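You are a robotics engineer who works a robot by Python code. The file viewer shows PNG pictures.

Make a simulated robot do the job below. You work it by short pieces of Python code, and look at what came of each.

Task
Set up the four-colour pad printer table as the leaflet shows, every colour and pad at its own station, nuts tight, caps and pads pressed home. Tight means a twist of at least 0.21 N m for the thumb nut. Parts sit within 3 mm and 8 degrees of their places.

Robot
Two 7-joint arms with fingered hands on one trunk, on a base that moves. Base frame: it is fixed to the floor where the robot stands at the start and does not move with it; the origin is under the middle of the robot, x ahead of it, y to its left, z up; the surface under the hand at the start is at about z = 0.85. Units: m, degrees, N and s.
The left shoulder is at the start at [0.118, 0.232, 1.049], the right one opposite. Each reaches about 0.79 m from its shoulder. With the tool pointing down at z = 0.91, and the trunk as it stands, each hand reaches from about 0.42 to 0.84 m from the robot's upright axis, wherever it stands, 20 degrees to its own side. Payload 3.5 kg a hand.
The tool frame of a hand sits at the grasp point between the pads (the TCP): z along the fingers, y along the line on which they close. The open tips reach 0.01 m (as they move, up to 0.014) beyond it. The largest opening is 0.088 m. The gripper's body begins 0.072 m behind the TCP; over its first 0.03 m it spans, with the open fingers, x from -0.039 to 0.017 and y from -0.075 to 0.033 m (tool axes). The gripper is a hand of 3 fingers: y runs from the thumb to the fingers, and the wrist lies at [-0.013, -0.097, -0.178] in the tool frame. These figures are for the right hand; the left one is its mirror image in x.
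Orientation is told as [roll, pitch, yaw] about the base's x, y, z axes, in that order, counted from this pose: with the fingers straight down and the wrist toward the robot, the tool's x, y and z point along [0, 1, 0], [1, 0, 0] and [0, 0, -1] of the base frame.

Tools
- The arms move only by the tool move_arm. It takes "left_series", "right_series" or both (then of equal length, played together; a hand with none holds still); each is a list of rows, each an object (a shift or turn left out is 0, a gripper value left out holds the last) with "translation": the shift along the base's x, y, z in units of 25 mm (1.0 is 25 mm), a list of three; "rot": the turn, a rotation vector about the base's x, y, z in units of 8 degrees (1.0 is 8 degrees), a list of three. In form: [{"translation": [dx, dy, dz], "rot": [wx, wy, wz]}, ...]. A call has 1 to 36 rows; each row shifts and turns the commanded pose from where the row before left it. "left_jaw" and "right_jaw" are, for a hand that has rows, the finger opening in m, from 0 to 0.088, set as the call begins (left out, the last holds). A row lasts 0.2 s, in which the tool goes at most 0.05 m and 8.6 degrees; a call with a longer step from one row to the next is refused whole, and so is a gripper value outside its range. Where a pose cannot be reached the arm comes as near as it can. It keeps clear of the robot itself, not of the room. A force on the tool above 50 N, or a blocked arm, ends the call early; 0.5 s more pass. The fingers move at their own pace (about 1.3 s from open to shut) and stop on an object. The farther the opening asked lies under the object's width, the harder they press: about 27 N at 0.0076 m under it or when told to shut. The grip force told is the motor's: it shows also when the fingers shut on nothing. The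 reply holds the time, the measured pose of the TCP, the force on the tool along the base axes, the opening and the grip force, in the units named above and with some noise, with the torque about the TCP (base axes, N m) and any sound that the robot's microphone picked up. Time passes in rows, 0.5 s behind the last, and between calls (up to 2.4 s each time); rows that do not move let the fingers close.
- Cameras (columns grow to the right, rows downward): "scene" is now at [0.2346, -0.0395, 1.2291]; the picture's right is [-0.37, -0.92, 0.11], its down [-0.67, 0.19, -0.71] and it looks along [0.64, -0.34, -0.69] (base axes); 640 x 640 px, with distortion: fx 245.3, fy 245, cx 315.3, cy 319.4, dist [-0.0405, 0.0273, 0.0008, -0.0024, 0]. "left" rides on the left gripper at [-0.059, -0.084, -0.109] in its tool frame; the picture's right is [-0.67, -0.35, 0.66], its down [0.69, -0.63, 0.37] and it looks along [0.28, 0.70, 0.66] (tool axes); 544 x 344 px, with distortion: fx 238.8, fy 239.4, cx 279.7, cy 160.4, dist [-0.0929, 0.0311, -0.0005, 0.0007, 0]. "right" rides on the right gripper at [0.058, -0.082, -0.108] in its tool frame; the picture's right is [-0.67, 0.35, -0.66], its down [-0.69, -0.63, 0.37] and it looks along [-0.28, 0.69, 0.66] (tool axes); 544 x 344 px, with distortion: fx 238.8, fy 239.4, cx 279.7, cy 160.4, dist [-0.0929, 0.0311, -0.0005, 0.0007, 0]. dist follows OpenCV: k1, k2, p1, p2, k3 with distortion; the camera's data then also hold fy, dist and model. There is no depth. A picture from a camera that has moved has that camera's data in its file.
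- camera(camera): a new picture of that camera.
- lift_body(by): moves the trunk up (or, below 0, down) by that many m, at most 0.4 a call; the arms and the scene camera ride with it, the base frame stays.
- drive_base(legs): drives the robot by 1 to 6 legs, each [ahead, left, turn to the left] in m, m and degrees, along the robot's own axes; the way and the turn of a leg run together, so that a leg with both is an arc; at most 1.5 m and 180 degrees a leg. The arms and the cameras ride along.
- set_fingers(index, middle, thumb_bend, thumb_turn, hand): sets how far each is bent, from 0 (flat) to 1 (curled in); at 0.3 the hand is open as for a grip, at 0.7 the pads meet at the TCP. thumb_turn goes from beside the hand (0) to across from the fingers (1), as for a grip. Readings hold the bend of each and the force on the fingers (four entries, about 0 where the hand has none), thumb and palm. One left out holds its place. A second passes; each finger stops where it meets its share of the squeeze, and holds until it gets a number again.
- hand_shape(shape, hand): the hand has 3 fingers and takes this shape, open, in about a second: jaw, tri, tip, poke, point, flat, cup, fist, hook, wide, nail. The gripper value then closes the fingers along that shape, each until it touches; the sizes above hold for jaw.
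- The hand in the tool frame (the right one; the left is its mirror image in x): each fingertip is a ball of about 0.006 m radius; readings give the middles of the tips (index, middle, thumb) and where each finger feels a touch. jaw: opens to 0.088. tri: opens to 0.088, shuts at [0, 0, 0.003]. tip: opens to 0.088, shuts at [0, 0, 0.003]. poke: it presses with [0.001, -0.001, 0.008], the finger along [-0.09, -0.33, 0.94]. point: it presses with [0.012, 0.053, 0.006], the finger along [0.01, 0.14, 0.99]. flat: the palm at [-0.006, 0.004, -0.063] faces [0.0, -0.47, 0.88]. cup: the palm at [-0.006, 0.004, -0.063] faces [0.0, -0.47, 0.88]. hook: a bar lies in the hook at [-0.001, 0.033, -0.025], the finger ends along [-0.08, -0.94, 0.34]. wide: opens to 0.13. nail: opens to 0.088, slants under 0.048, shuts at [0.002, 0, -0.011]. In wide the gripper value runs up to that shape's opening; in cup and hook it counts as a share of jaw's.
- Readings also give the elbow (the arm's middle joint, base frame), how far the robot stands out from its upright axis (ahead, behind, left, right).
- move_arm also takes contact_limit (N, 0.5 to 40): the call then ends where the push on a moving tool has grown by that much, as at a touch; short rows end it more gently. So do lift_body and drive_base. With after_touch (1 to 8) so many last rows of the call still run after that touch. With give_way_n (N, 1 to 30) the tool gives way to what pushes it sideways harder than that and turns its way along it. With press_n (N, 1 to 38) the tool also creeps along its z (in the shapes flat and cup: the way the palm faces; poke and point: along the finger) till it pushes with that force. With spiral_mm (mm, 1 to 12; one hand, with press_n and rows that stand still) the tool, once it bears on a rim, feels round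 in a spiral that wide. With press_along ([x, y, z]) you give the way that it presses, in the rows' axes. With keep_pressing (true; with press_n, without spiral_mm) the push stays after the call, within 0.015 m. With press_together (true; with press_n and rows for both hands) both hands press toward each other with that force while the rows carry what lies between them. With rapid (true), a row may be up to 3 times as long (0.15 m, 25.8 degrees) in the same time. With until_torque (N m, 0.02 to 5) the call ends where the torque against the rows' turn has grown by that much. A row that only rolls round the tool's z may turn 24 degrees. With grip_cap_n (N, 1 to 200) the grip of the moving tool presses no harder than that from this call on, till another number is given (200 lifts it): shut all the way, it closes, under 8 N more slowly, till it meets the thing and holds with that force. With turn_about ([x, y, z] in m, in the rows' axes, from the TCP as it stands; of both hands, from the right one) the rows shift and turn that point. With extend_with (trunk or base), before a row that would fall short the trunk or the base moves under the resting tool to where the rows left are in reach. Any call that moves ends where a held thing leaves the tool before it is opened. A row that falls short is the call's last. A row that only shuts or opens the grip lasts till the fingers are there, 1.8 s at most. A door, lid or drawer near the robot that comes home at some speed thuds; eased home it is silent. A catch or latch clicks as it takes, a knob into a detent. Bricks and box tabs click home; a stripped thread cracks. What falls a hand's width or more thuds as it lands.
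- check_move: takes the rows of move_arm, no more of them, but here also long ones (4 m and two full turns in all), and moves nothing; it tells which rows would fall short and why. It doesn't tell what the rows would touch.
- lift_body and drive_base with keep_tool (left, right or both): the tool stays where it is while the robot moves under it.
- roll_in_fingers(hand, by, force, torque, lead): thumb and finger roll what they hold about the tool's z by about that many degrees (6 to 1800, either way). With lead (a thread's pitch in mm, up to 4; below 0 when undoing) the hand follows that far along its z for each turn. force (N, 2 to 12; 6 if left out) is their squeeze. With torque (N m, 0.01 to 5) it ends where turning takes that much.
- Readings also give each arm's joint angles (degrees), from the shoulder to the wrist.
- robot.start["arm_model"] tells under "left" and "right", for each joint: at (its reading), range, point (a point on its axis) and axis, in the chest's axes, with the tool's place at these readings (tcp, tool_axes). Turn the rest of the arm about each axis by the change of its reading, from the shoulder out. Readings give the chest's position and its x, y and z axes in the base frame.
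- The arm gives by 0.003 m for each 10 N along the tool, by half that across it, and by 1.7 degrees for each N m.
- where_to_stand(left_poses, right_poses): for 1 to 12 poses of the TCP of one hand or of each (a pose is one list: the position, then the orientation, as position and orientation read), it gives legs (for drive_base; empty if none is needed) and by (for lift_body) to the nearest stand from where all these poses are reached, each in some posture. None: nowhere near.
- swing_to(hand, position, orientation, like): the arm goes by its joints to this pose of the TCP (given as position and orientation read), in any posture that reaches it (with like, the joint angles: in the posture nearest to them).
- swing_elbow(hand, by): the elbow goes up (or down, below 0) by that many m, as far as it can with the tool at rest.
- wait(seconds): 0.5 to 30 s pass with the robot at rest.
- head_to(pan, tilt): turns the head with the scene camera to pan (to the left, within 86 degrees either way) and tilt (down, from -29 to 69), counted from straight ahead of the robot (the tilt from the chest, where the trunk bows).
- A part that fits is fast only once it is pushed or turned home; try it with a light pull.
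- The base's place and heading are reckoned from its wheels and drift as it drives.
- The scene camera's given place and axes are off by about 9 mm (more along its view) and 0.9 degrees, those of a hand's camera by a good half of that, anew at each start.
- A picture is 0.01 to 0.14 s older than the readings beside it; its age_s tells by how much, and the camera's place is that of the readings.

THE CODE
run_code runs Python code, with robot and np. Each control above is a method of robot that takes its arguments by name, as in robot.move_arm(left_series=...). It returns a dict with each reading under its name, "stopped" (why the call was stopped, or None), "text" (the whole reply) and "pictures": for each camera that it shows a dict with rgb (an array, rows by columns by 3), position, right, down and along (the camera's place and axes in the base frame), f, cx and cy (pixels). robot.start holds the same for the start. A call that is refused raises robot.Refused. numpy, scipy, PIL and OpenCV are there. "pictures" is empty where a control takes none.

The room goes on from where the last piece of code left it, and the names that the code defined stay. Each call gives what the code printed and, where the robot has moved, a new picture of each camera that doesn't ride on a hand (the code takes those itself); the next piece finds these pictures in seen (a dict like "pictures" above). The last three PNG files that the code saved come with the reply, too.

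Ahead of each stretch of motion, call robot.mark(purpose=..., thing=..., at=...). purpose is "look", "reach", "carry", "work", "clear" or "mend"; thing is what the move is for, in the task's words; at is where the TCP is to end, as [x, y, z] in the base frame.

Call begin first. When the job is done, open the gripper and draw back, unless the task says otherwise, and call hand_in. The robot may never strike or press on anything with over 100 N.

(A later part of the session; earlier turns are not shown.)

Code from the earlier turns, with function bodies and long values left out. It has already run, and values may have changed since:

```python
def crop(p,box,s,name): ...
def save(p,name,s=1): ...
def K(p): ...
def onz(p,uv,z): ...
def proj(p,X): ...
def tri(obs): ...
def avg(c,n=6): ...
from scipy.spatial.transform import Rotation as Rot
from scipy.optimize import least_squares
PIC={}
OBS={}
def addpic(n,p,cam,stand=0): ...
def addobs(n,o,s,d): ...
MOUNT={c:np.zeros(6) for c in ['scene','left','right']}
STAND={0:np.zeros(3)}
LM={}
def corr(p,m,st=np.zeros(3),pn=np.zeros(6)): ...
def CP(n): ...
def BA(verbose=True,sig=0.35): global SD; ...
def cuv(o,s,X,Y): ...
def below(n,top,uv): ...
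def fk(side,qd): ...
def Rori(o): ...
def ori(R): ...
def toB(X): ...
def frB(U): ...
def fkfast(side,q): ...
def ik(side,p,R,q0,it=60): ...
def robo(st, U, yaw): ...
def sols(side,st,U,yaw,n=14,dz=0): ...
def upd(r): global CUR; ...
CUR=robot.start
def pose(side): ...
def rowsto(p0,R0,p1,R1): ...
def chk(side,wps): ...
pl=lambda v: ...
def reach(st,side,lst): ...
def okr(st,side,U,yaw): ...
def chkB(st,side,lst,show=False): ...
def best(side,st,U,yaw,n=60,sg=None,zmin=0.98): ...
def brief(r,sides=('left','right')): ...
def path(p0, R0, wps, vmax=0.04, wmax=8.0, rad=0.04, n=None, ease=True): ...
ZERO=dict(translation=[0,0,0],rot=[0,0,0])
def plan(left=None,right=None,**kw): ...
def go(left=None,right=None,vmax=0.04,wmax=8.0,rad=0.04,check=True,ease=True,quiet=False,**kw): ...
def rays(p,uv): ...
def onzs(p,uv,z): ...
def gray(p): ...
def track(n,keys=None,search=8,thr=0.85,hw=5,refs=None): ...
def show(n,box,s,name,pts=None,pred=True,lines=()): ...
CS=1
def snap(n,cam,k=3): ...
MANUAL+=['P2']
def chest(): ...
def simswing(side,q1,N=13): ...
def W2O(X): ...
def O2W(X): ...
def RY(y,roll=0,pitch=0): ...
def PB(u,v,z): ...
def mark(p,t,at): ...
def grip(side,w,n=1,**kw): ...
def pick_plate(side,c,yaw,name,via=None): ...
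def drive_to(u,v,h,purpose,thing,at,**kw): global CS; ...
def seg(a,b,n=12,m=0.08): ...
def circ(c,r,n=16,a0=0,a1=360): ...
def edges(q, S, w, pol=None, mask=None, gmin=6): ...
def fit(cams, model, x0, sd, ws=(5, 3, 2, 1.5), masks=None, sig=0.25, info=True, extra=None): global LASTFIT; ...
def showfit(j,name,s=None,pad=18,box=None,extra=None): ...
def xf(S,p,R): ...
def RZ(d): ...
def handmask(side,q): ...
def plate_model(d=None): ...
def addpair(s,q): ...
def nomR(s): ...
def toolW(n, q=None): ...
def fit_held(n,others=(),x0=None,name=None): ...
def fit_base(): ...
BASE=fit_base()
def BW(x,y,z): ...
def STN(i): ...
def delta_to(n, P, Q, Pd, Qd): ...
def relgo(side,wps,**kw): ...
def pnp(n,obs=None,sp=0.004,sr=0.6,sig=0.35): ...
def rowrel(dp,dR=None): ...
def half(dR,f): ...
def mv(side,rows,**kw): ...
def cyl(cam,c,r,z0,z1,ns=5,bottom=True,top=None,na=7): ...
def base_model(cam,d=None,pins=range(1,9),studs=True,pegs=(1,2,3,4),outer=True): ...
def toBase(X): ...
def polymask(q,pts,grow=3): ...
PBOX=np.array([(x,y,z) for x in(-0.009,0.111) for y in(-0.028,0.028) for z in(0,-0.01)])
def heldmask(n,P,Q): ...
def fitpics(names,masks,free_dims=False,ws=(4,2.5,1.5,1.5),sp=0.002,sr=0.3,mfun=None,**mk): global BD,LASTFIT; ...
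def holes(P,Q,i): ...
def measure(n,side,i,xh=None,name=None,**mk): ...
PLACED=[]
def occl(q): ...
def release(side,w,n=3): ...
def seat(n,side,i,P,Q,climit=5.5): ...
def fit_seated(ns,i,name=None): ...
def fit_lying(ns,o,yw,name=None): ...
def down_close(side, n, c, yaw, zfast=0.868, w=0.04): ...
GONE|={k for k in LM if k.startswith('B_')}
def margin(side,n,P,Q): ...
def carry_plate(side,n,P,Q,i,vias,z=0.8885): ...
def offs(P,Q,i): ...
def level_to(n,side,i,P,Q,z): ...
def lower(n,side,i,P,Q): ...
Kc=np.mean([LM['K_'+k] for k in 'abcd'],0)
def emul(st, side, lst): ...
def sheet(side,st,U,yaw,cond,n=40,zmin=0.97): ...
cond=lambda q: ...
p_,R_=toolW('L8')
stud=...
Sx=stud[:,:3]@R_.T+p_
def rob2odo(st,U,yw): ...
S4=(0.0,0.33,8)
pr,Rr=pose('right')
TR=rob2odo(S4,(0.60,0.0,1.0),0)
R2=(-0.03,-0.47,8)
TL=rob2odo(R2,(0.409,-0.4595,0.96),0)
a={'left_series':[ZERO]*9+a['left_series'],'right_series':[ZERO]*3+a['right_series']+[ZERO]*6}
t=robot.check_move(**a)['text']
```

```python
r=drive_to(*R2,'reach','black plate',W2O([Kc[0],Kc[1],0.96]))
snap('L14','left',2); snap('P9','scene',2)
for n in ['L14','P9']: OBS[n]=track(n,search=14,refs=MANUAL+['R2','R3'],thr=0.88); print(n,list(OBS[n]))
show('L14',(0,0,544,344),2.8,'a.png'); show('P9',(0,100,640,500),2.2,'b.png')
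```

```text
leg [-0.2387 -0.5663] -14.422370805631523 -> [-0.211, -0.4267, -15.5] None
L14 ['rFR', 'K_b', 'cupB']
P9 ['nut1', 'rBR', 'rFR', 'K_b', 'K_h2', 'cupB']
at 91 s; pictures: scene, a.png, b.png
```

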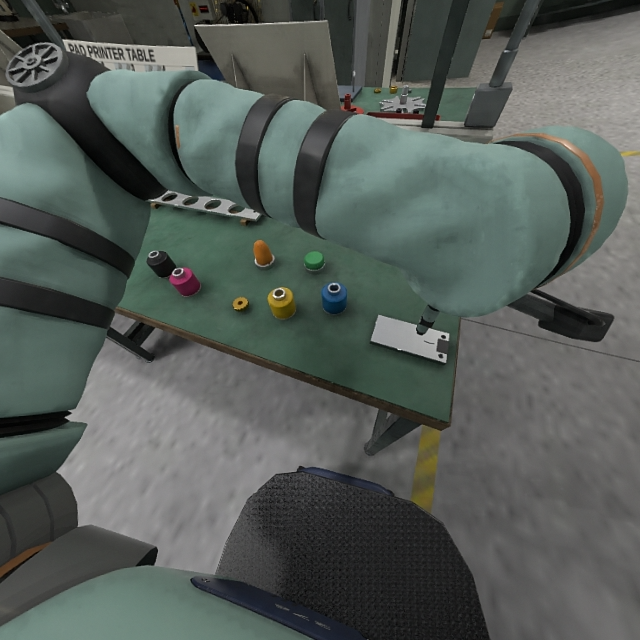

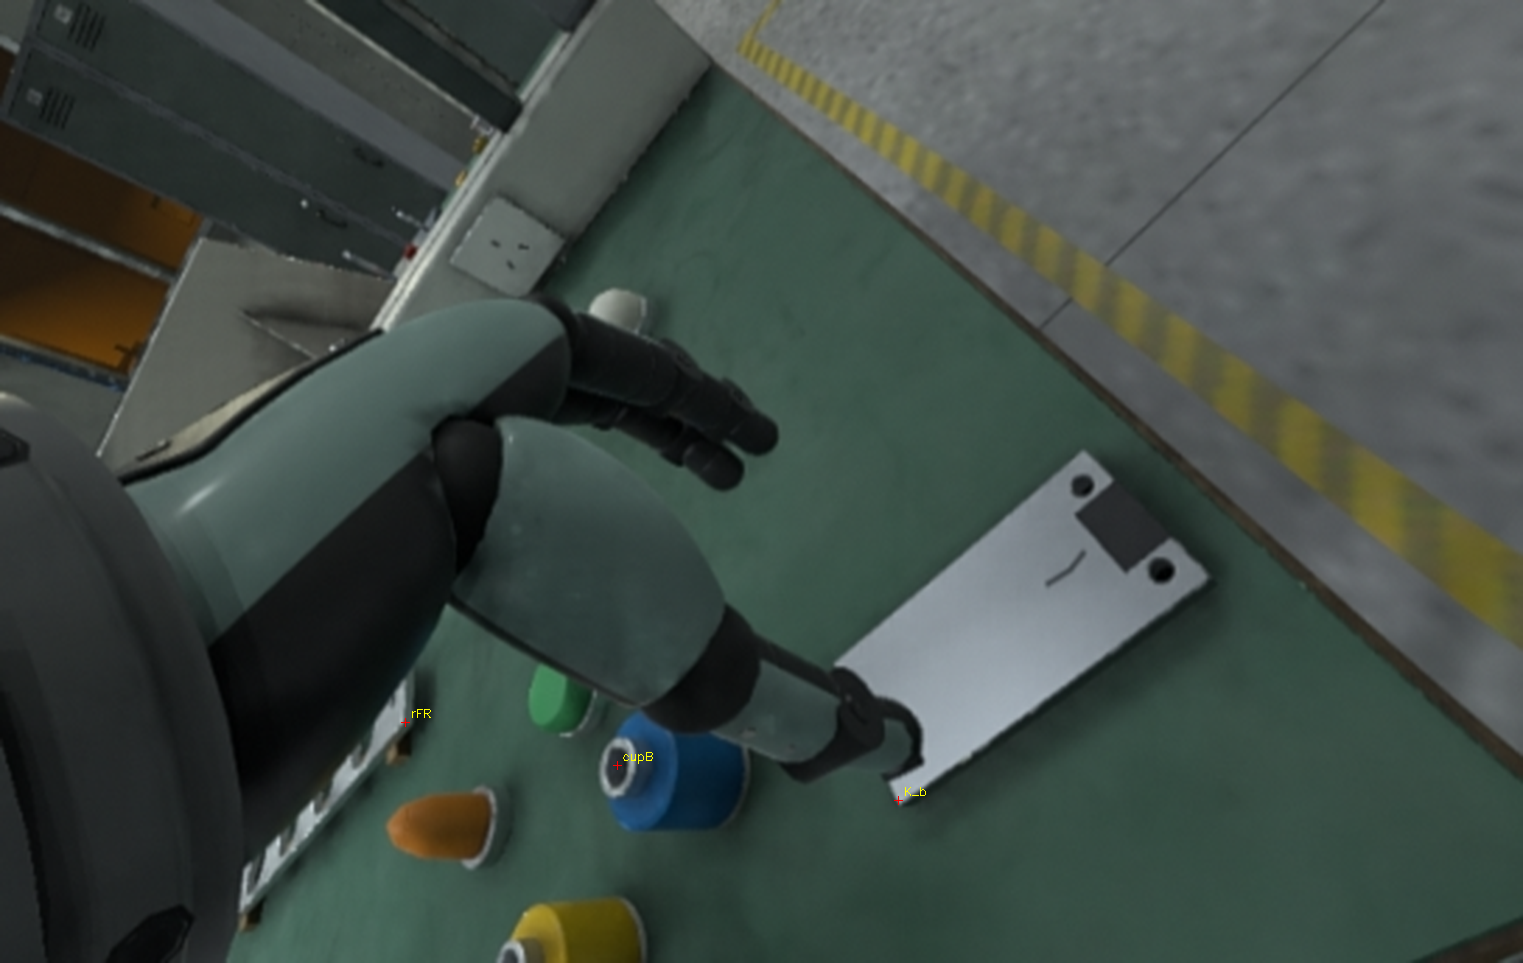

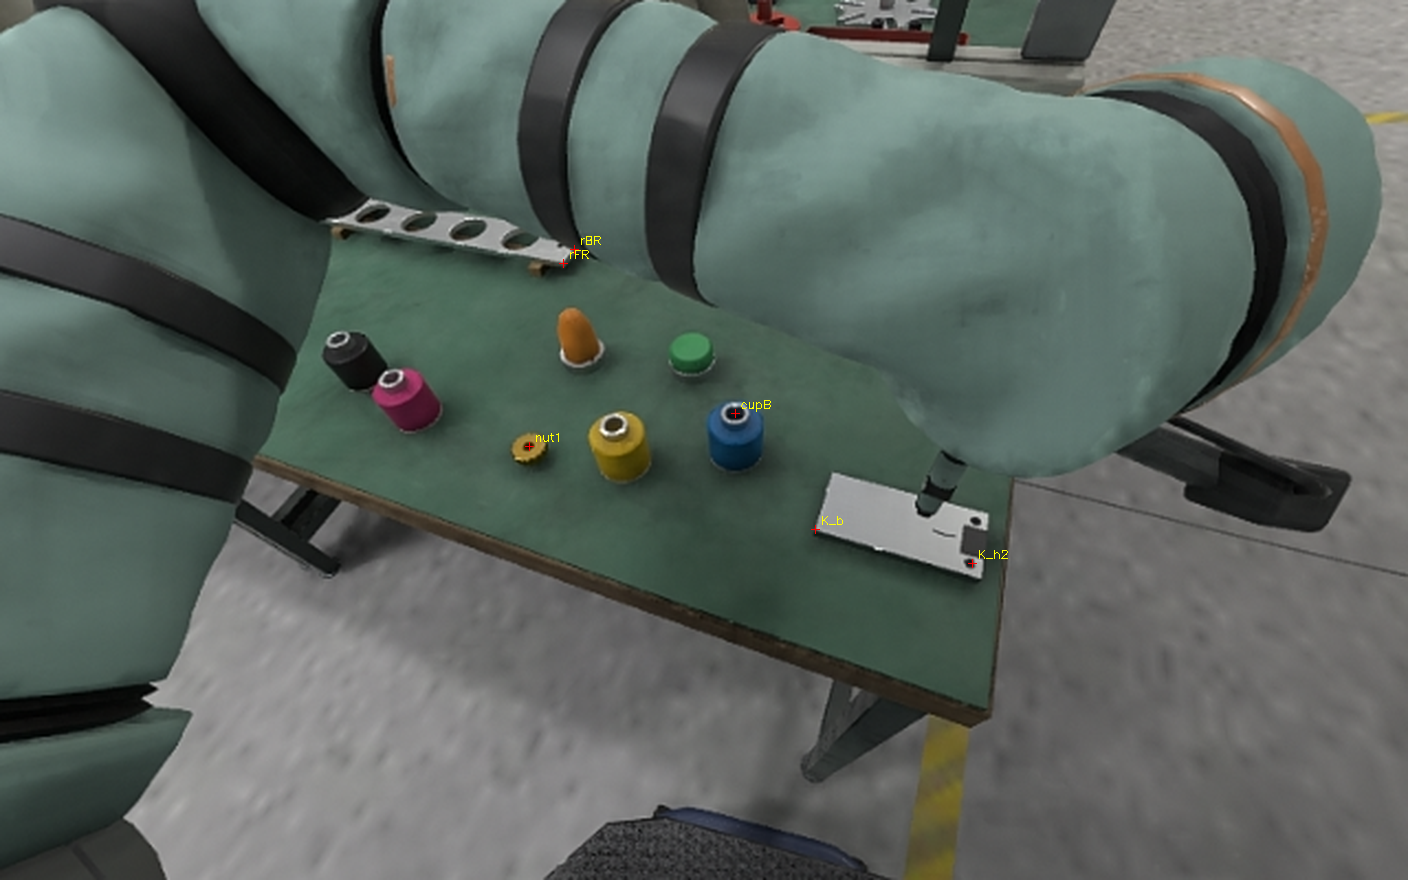

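```python
def relocate(ns,sig=0.4):
    s0=STAND[CS].copy()
    def f(x):
        r=[]
        for n in ns:
            d=PIC[n]; X=np.array([LM[k] for k in OBS[n]]); r.append(((proj(corr(d['p'],MOUNT[d['cam']],x),X)-np.array(list(OBS[n].values())))/sig).ravel())
        return np.concatenate(r+[(x-s0)/[.03,.03,.05]])
    s=least_squares(f,s0,x_scale=1e-3,loss='soft_l1',f_scale=2); STAND[CS]=s.x
    print('stand',CS,s.x[:2]*1000,np.degrees(s.x[2]),'rms px %.2f'%(np.sqrt((s.fun[:-3]**2).mean())*sig))
addobs('L14',(0,0),2.8,dict(K_d=(1085,451),K_c=(1210,577),K_h1=(1082,486),K_h2=(1161,570),cupB=(617,767)))
OBS['P9'].pop('rBR');OBS['P9'].pop('rFR')
addobs('P9',(0,100),2.2,dict(cupK=(337,339),cupM=(391,377),cupY=(614,426),K_a=(833,473)))
relocate(['L14','P9'])
Kc2,kyaw=fit_lying(['L14'],(LM['K_h1']+LM['K_h2'])/2,90,'a.png')
mark('reach','black plate',W2O(Kc2))
r=down_close('left','L14',Kc2+frB([0,-0.0008,0]),kyaw-90)
if r and r['stopped'] and abs(r['left_position'][2]-0.8598)<0.002:
    snap('L15','left',1); fit_held('L15',name='b.png')
```

```text
stand 3 [-0.8008  8.5502] 0.5410833857943396 rms px 0.79
  fit n=145/170 med 0.23 px, inl 0.92 sd [0.0001 0.     0.0539]
centre [ 0.4089 -0.4594  0.86  ] yaw 89.82383662851704
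t 92.3 stopped: None
L pos [0.1944, -0.5933, 0.8671] B [ 0.4078 -0.4727  0.8671] ori [0.0, 0.0, -23.5] F [0.5, -0.2, 0.6] T [0.0, 0.02, -0.05] w 0.0726 grip 0.1
   q [110.8, 31.8, -79.2, 121.1, 95.3, -113.1, 143.1] elbow [0.2585, -0.2972, 1.0849] ff [0.1, 0.0, 0.0, 0.0, 0.1, 0.0]
  >> left joints allow a turn about the tool's z of: [160.0, -50.0]
t 94.1 stopped: stopped in row 6 (left hand): the force on the tool changed by as much as was asked; the commanded pose now lies on the row's line, as far along as the tool got
L pos [0.1945, -0.5933, 0.86] B [ 0.4079 -0.4727  0.86  ] ori [0.0, -0.3, -23.6] F [0.3, 0.6, 1.4] T [-0.04, -0.08, -0.02] w 0.0726 grip 0.0
   q [110.1, 31.4, -80.0, 121.1, 93.9, -112.8, 143.4] elbow [0.2582, -0.2978, 1.079] ff [0.0, 1.3, 0.1, 0.1, 0.1, 0.0]
  >> left joints allow a turn about the tool's z of: [160.0, -50.0]
  >> stopped in row 6 (left hand): the force on the tool changed by as much as was asked; the commanded pose now lies on the row's line, as far along as the tool got
  fit n=121/170 med 0.08 px, inl 0.87 sd [0.     0.0001 0.0002 0.1395 0.1179 0.0768]
  in tool [-50.07  -1.12  -0.5 ] [ 0.14  0.03 -0.14]  world B [ 0.4067 -0.5123  0.8614] rpy [ 0.03 -0.11 89.96]
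at 94 s; pictures: scene, a.png, b.png
```

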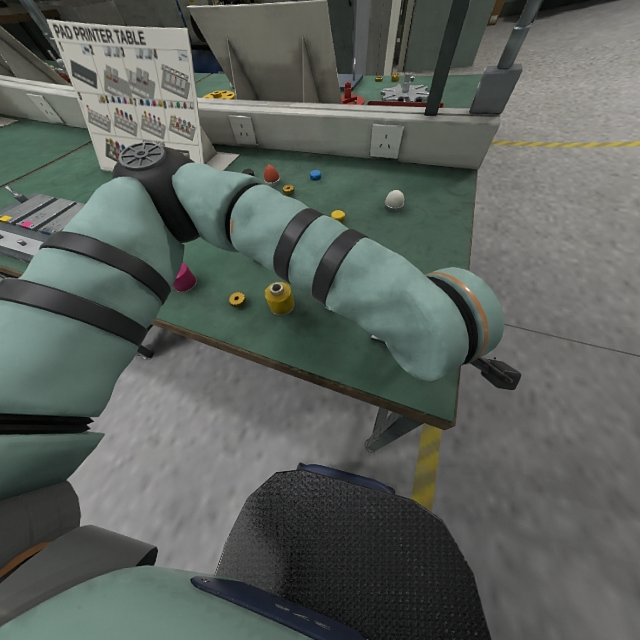

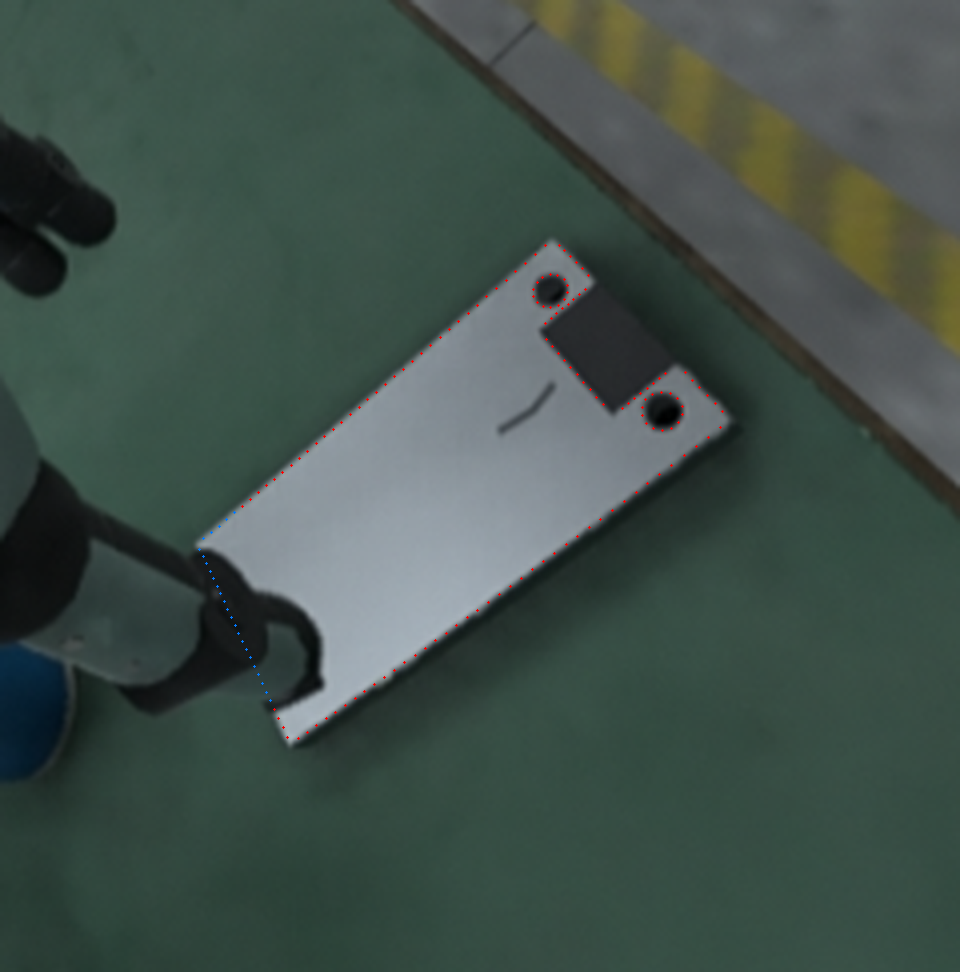

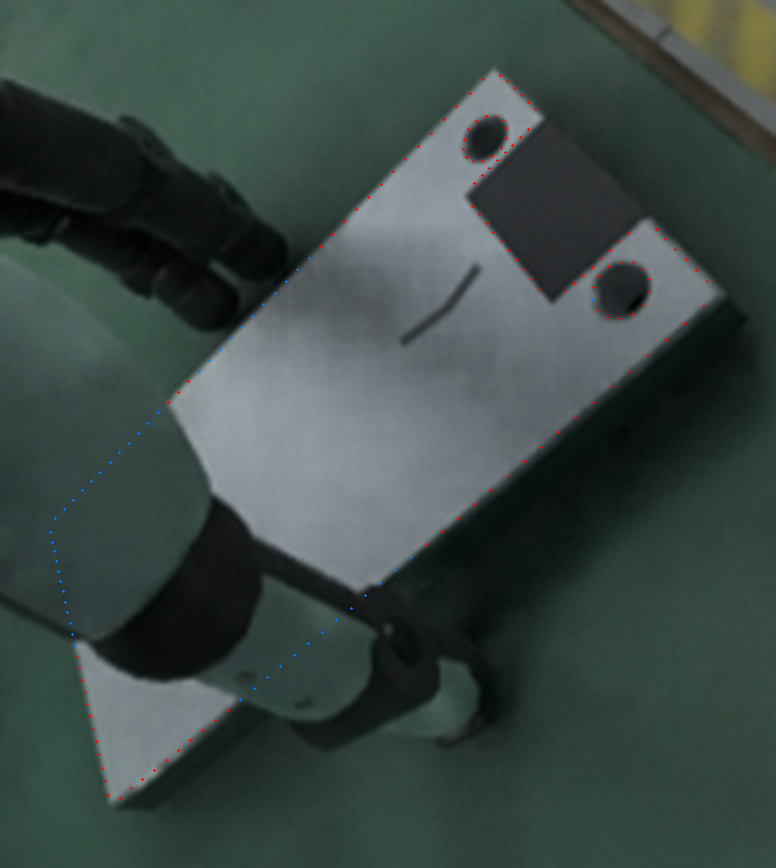

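```python
r=upd(robot.move_arm(left_series=[ZERO]*6,left_jaw=0.04,press_n=3)); brief(r,['left']); print(r['left_fingertips'])
GONE|={k for k in LM if k.startswith('K_')}
TL=rob2odo(S4,(0.465,0.329,0.955),-90); p,R=pose('left')
mark('carry','black plate',TL[0])
rows=[rowrel([0,0,0.002]),rowrel([0,0,0.004]),rowrel([0,0,0.006])]
rows2=path(p+[0,0,0.012],R,[(np.r_[p[:2],0.955],None),TL],rad=0.05,vmax=0.03,wmax=6)
t=robot.check_move(left_series=rows+rows2+[rowrel([0,0,-0.04])]*2)['text']; print(t)
if r['left_finger_force']>12 and 'fall short' not in t:
    r=mv('left',rows); snap('L16','left',1); P,Q,xh=fit_held('L16'); m=margin('left','L16',P,Q); print(m)
    if min(m)>1.8:
        r=mv('left',rows2); snap('L17','left',1); P,Q,xh=fit_held('L17',name='a.png'); print(margin('left','L17',P,Q))
```

```text
t 96.4 stopped: None
L pos [0.1948, -0.5933, 0.86] B [ 0.4082 -0.4726  0.86  ] ori [-0.1, -0.1, -23.4] F [1.6, 0.2, 2.4] T [-0.01, -0.05, 0.02] w 0.0458 grip 21.1
   q [110.1, 31.4, -80.0, 121.1, 94.0, -112.8, 143.4] elbow [0.258, -0.2999, 1.0778] ff [13.9, 9.1, 0.0, 0.1, 20.3, 0.0]
  >> left joints allow a turn about the tool's z of: [160.0, -50.0]
[[-0.0056, 0.031, 0.0033], [0.0094, 0.0303, 0.0031], [-0.0001, -0.0324, 0.0031]]
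every row is in reach
left fingertips at the last pose, as now bent (base frame): [[0.198, -0.64, 0.871], [0.211, -0.645, 0.871], [0.228, -0.584, 0.871]]
t 97.5 stopped: None
L pos [0.1938, -0.5929, 0.8725] B [ 0.4071 -0.4726  0.8725] ori [-0.1, 0.0, -23.4] F [-0.1, -0.2, -5.8] T [0.02, 0.0, 0.01] w 0.0458 grip 21.8
   q [111.8, 32.1, -79.1, 121.3, 96.2, -112.8, 143.2] elbow [0.2572, -0.3007, 1.0922] ff [13.3, 7.1, 0.1, 0.1, 20.4, 0.0]
  >> left joints allow a turn about the tool's z of: [160.0, -60.0]
  fit n=119/170 med 0.06 px, inl 0.96 sd [0.     0.0001 0.0002 0.1256 0.1119 0.0722]
  in tool [-50.01  -0.9   -1.09] [-0.1  -1.12 -0.38]  world B [ 0.4078 -0.5113  0.8733] rpy [ 0.03  1.04 90.22]
[3.58, 3.09, 3.16]
t 101.8 stopped: None
L pos [0.2173, -0.6138, 0.9529] B [ 0.4368 -0.4829  0.9529] ori [-0.2, 0.0, -113.3] F [0.0, 1.0, -6.1] T [-0.03, 0.04, 0.02] w 0.0458 grip 21.5
   q [92.1, 30.2, -41.9, 97.8, 123.5, -100.4, 16.3] elbow [0.2661, -0.2777, 0.9993] ff [13.3, 7.0, 0.1, 0.0, 20.2, 0.0]
  >> left joints allow a turn about the tool's z of: [50.0, -160.0]
  fit n=110/170 med 0.15 px, inl 0.83 sd [0.     0.0002 0.0002 0.1664 0.136  0.0867]
  in tool [-50.31  -3.02  -3.38] [-0.13 -2.89  0.68]  world B [ 0.3865 -0.4699  0.9574] rpy [-0.19  3.05 -0.64]
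[4.49, 3.53, 3.88]
at 102 s; pictures: scene, a.png
```

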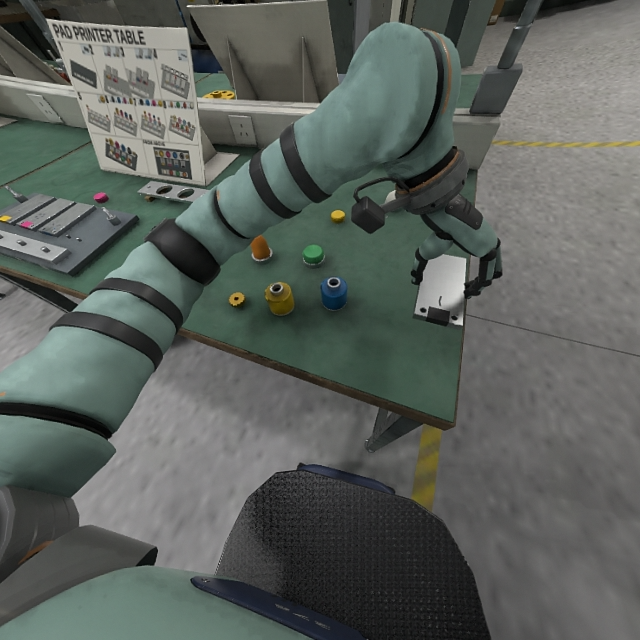

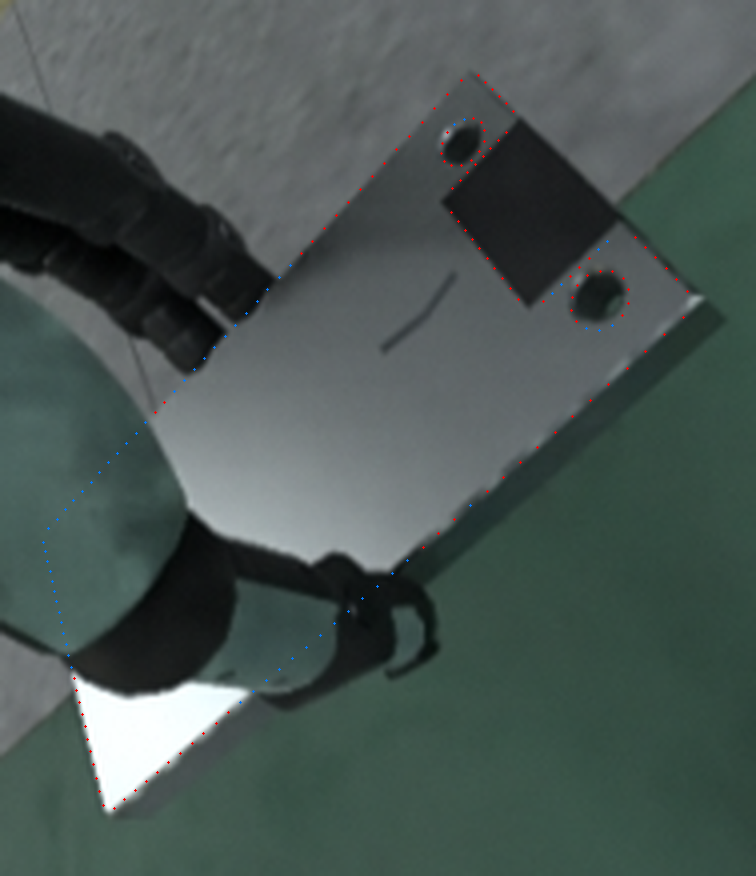

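```python
r=drive_to(*S4,'carry','black plate',PB(0.465,0.329,0.955)); brief(r)
snap('L18','left',2); snap('P10','scene',2); snap('R19','right',2)
for n in ['L18','P10','R19']: OBS[n]=track(n,search=14,refs=MANUAL+['L6','L7','R6','P4','R2'],thr=0.88); print(n,list(OBS[n]))
show('L18',(0,0,544,344),2.8,'a.png'); show('P10',(100,150,640,480),2.8,'b.png'); show('R19',(0,0,544,344),2.8,'c.png')
```

```text
leg [0.1377 0.7862] 0 -> [0.126, 0.3018, -15.1] None
t 106.6 stopped: None
L pos [0.5544, 0.1131, 0.9545] B [0.4681 0.3178 0.9545] ori [-0.1, 0.1, -113.2] F [-1.3, -0.5, -5.5] T [0.01, 0.01, 0.0] w 0.0463 grip 22.4
   q [92.1, 30.2, -42.0, 97.9, 123.3, -100.3, 16.5] elbow [0.6021, 0.4534, 0.9997] ff [13.7, 7.2, 0.1, 0.0, 20.8, 0.0]
R pos [0.5487, -0.2396, 0.999] B [ 0.5986 -0.0099  0.999 ] ori [0.1, 0.0, -23.3] F [-0.1, 0.0, -0.3] T [0.0, -0.02, -0.02] w 0.0644 grip 0.0
   q [135.7, 105.3, -107.6, 107.5, 108.4, -75.4, 60.2] elbow [0.164, -0.2378, 1.1475] ff [0.0, 0.1, 0.0, 0.0, 0.1, 0.1]
L18 ['bFR', 'barBR', 'barFR', 'cupK', 'g4', 'p6', 'p7', 'rBL', 'rBR', 'rFL', 'rhL']
P10 ['barBL', 'barBR', 'barFL', 'barFR', 'capM', 'p7']
R19 ['capK', 'capY', 'lf2', 'nut2', 'rBR', 'rFR', 'rhR']
at 107 s; pictures: scene, a.png, b.png, c.png
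```

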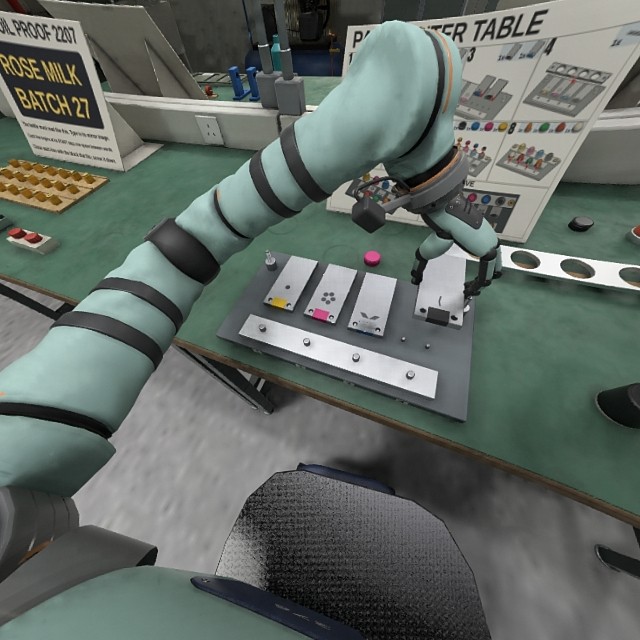

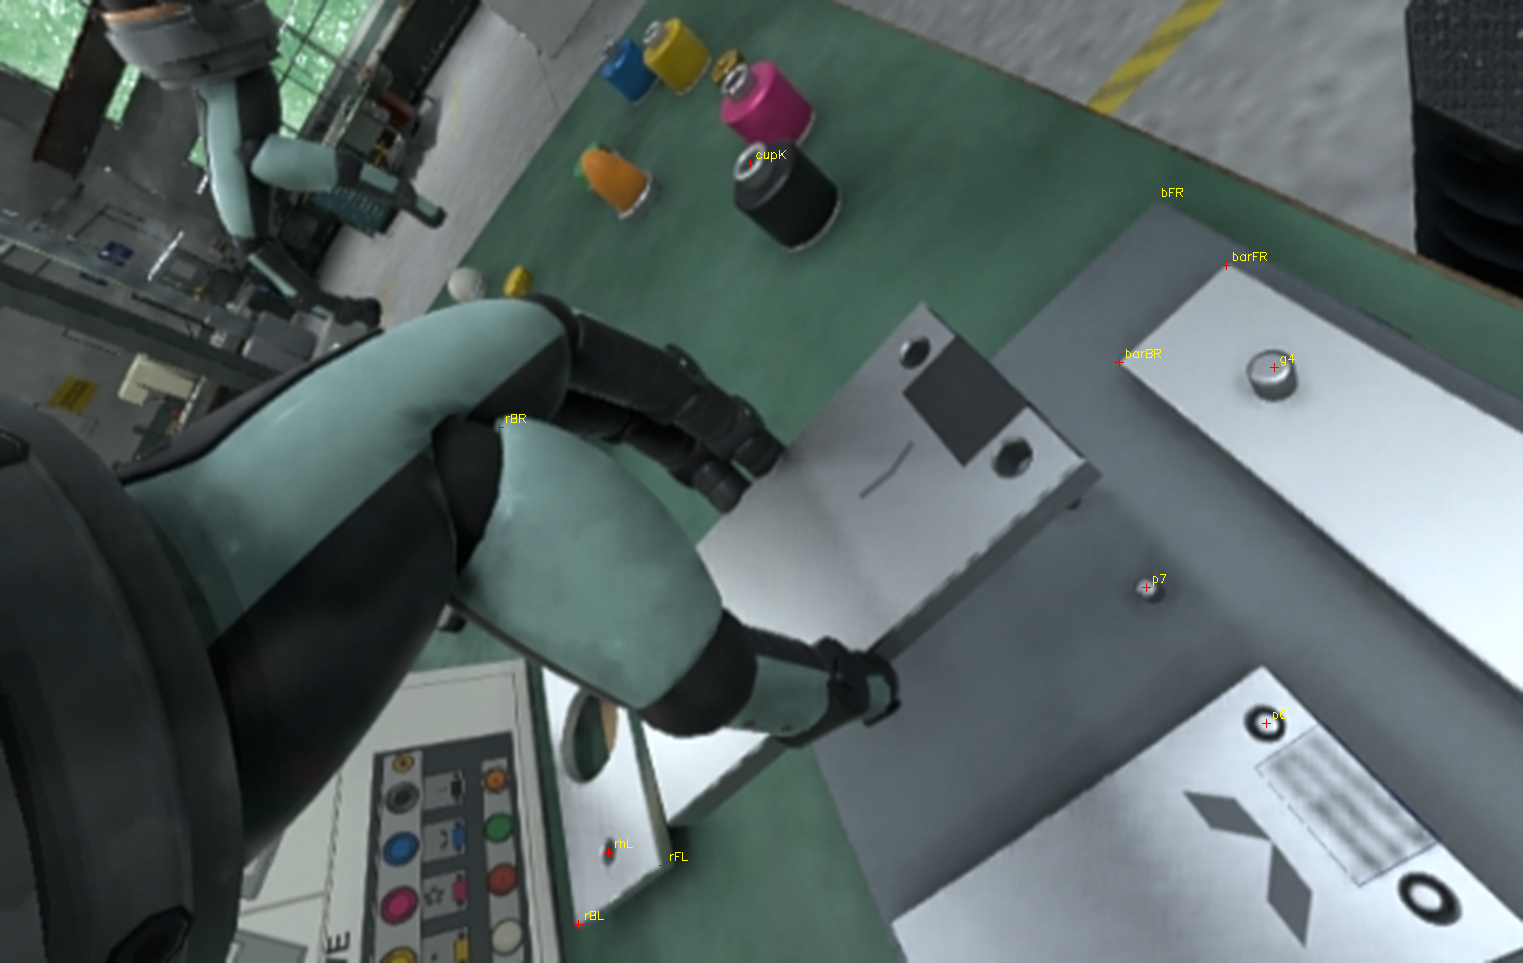

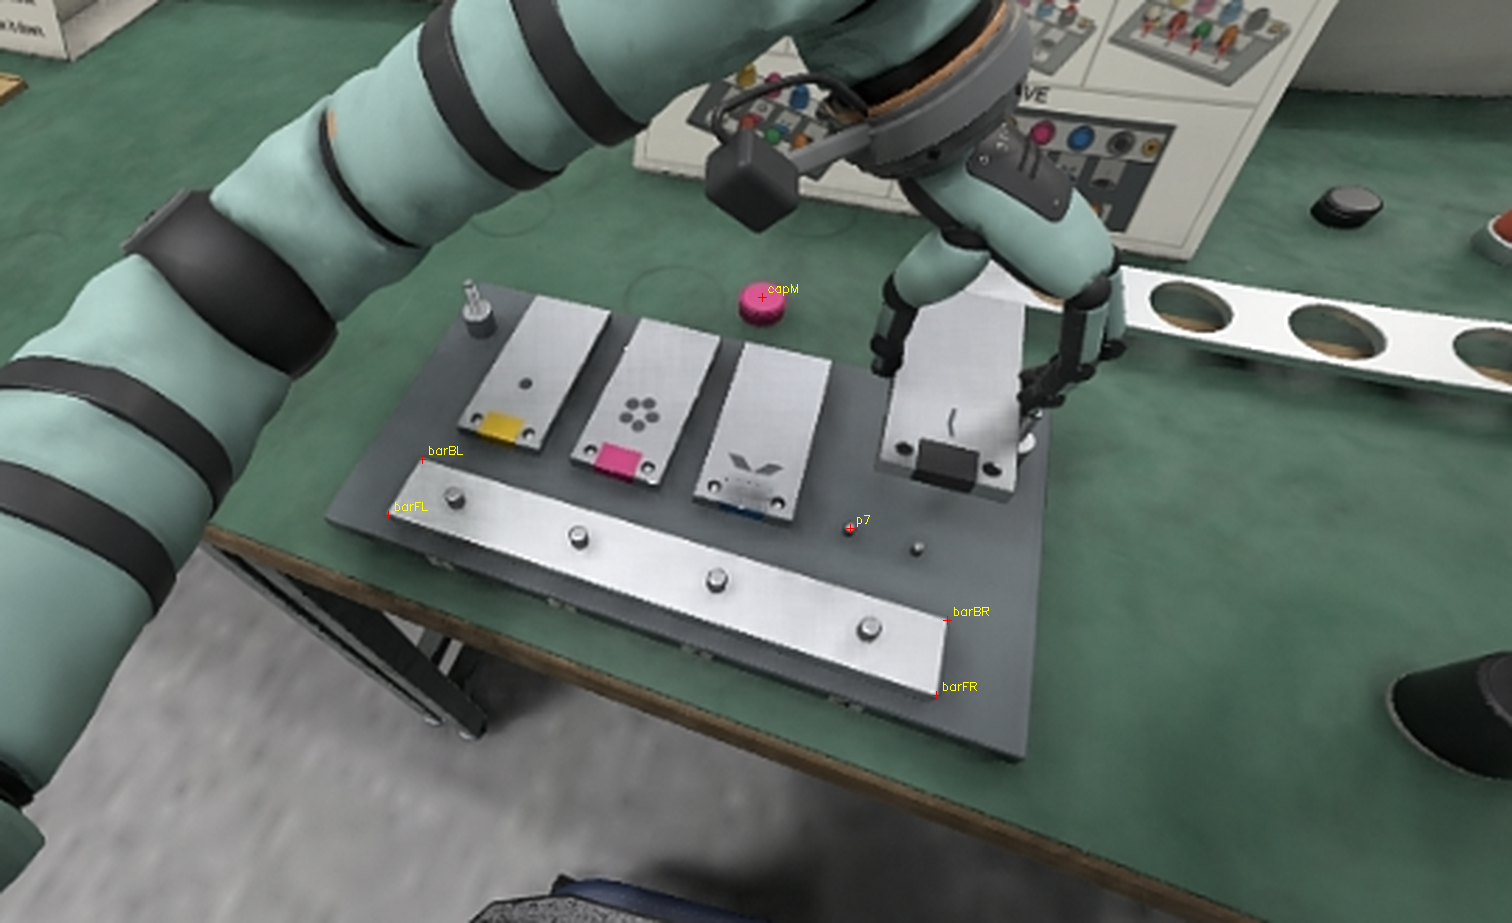

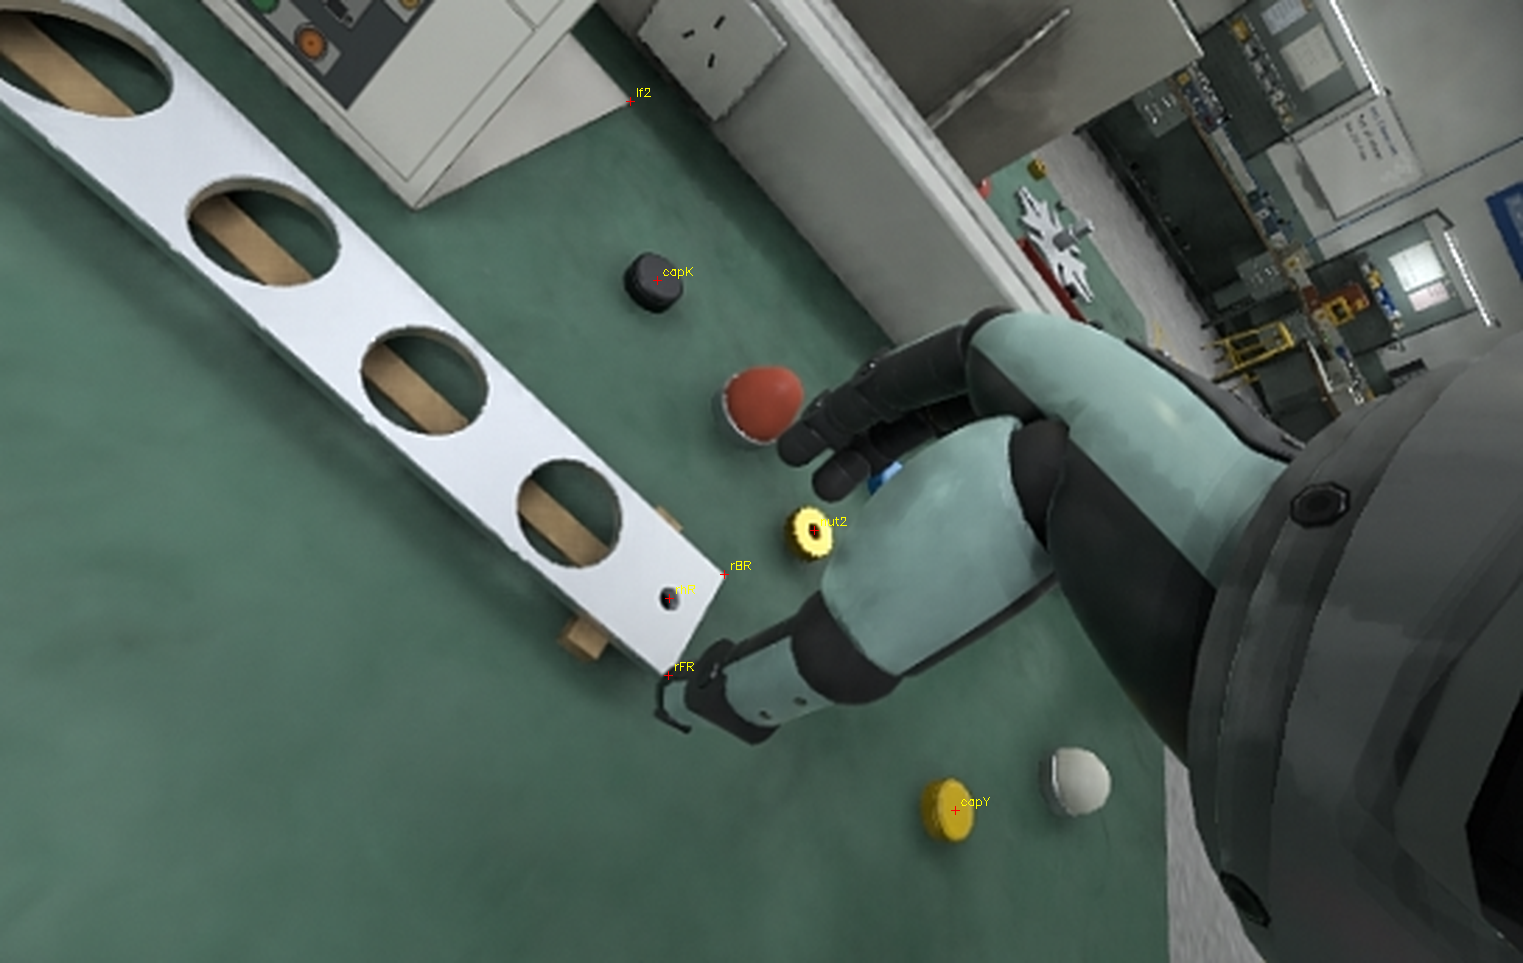

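```python
OBS['L18'].pop('rBR',None)
relocate(['L18','P10','R19'])
P,Q,xh=fit_held('L18',x0=xh)
fitpics(['L18'],[heldmask('L18',P,Q)|occl(CP('L18'))],ws=(4,3,2,1.5))
fitpics(['P10'],[occl(CP('P10'))|polymask(CP('P10'),PBOX@Q.T+P)],ws=(3,2,1.5))
SEAT={}
for i,ns in [(1,['R16','R18','P10']),(2,['R16','R18','P10']),(3,['L18','P10'])]: SEAT[i]=fit_seated(ns,i)
def base_model2(cam,d=None,**kw):
    o=[base_model(cam,d,**kw)]
    for i,x in SEAT.items(): o.append(xf(plate_model()[::2],np.array([x[0],STN(i)+x[1],0.875]),RZ(x[5])))
    return np.vstack(o)
def measure(n,side,i,xh=None,name=None,**mk):
    snap(n,side,2); P,Q,x=fit_held(n,x0=xh); fitpics([n],[heldmask(n,P,Q)],ws=(5,3,2,1.5,1.5),mfun=base_model2,pins=[k for k in range(1,9) if (k+1)//2 not in PLACED])
    if name: showfit(0,name,s=3,box=(0,0,544,344))
    P,Q,x=fit_held(n,x0=x); holes(P,Q,i); return P,Q,x
P,Q,xh=fit_held('L18',x0=xh); print(margin('left','L18',P,Q))
dp,dR=delta_to('L18',P,Q,BW(0,STN(4),0.889),RZ(BASE[3])); print(dp,np.degrees(Rot.from_matrix(dR).as_rotvec()))
mark('carry','black plate',W2O(BW(0.051,STN(4),0.876)))
p,R=pose('left'); rows=path(p,R,[(p+dp+[0,0,0.035],dR@R),(p+dp,None)],rad=0.02,vmax=0.015)+[ZERO]*3
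t=robot.check_move(left_series=rows+[rowrel([0,0,-0.015])])['text']; print(t)
if 'fall short' not in t:
    r=mv('left',rows,contact_limit=6); P,Q,xh=measure('L19','left',4,xh,'a.png'); print(margin('left','L19',P,Q))
    snap('P11','scene',2); crop(PIC['P11']['p'],(370,250,500,380),8,'b.png')
```

```text
stand 4 [-1.3249 -0.8261] 0.9020381510098545 rms px 0.53
  fit n=105/170 med 0.10 px, inl 0.99 sd [0.     0.0001 0.0002 0.1422 0.1182 0.0737]
  in tool [-50.35  -0.61  -0.56] [-0.27 -1.52 -0.66]  world B [0.4125 0.3232 0.9557] rpy [-0.17  1.73  1.02]
L18 corr [ 0.35  2.63 -3.47] [-0.84  0.12 -0.04] sd [0.39 0.52 0.35] n 73 med 0.10
P10 corr [-0.52  3.   -1.5 ] [-0.38 -0.12 -0.26] sd [0.49 0.74 0.39] n 278 med 0.22
  fit n=404/510 med 0.10 px, inl 0.84 sd [0.     0.0001 0.0001 0.0652 0.0777 0.0886]
  station 1 shift mm [ 0.27  0.37 -0.24] rot [ 1.27 -0.31 -0.65] centre dy -0.2
  fit n=361/510 med 0.14 px, inl 0.91 sd [0.     0.0001 0.0001 0.0967 0.0858 0.069 ]
  station 2 shift mm [ 0.18 -0.12 -0.22] rot [ 0.93 -0.62 -1.31] centre dy -1.29
  fit n=269/340 med 0.21 px, inl 0.93 sd [0.     0.     0.0002 0.3059 0.0997 0.0376]
  station 3 shift mm [0.04 0.53 0.16] rot [ 0.54 -0.48  1.17] centre dy 1.57
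  fit n=105/170 med 0.09 px, inl 0.99 sd [0.     0.0001 0.0002 0.1422 0.1183 0.0739]
  in tool [-50.35  -0.59  -0.54] [-0.28 -1.5  -0.67]  world B [0.4122 0.3242 0.9535] rpy [-1.01  1.5   0.96]
[4.28, 2.23, 2.27]
[ 0.0033  0.0032 -0.0632] [ 0.3415 -1.7799 -0.9552]
every row is in reach
left fingertips at the last pose, as now bent (base frame): [[0.542, 0.091, 0.871], [0.553, 0.084, 0.872], [0.57, 0.146, 0.873]]
t 110.0 stopped: None
L pos [0.5574, 0.115, 0.892] B [0.4702 0.3207 0.892 ] ori [1.2, 0.9, -114.1] F [-0.1, 0.3, -5.4] T [0.0, 0.02, -0.04] w 0.046 grip 21.6
   q [84.2, 29.2, -44.1, 100.5, 115.1, -97.4, 11.2] elbow [0.5912, 0.4611, 0.957] ff [13.3, 8.0, 0.0, 0.1, 21.3, 0.0]
  >> left joints allow a turn about the tool's z of: [60.0, -150.0]
  fit n=106/170 med 0.10 px, inl 0.97 sd [0.     0.0001 0.0002 0.1506 0.1175 0.0715]
  in tool [-49.18  -2.12  -0.98] [ 0.24 -1.96  1.17]  world B [0.416  0.3289 0.8903] rpy [ 1.16  0.75 -1.62]
L19 corr [-0.42  1.43 -1.21] [-0.42  0.04 -0.16] sd [0.14 0.15 0.12] n 120 med 0.11
  fit n=107/170 med 0.09 px, inl 0.96 sd [0.     0.0001 0.0002 0.1462 0.1168 0.0713]
  in tool [-49.18  -2.14  -1.02] [ 0.26 -1.98  1.18]  world B [0.4151 0.3292 0.8898] rpy [ 0.78  0.63 -1.79]
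   hole mouth off pin (mm) [ 1.61  0.07 15.01]
   hole mouth off pin (mm) [ 0.46  0.09 14.52]
[3.84, 1.94, 1.84]
at 110 s; pictures: scene, a.png, b.png
```

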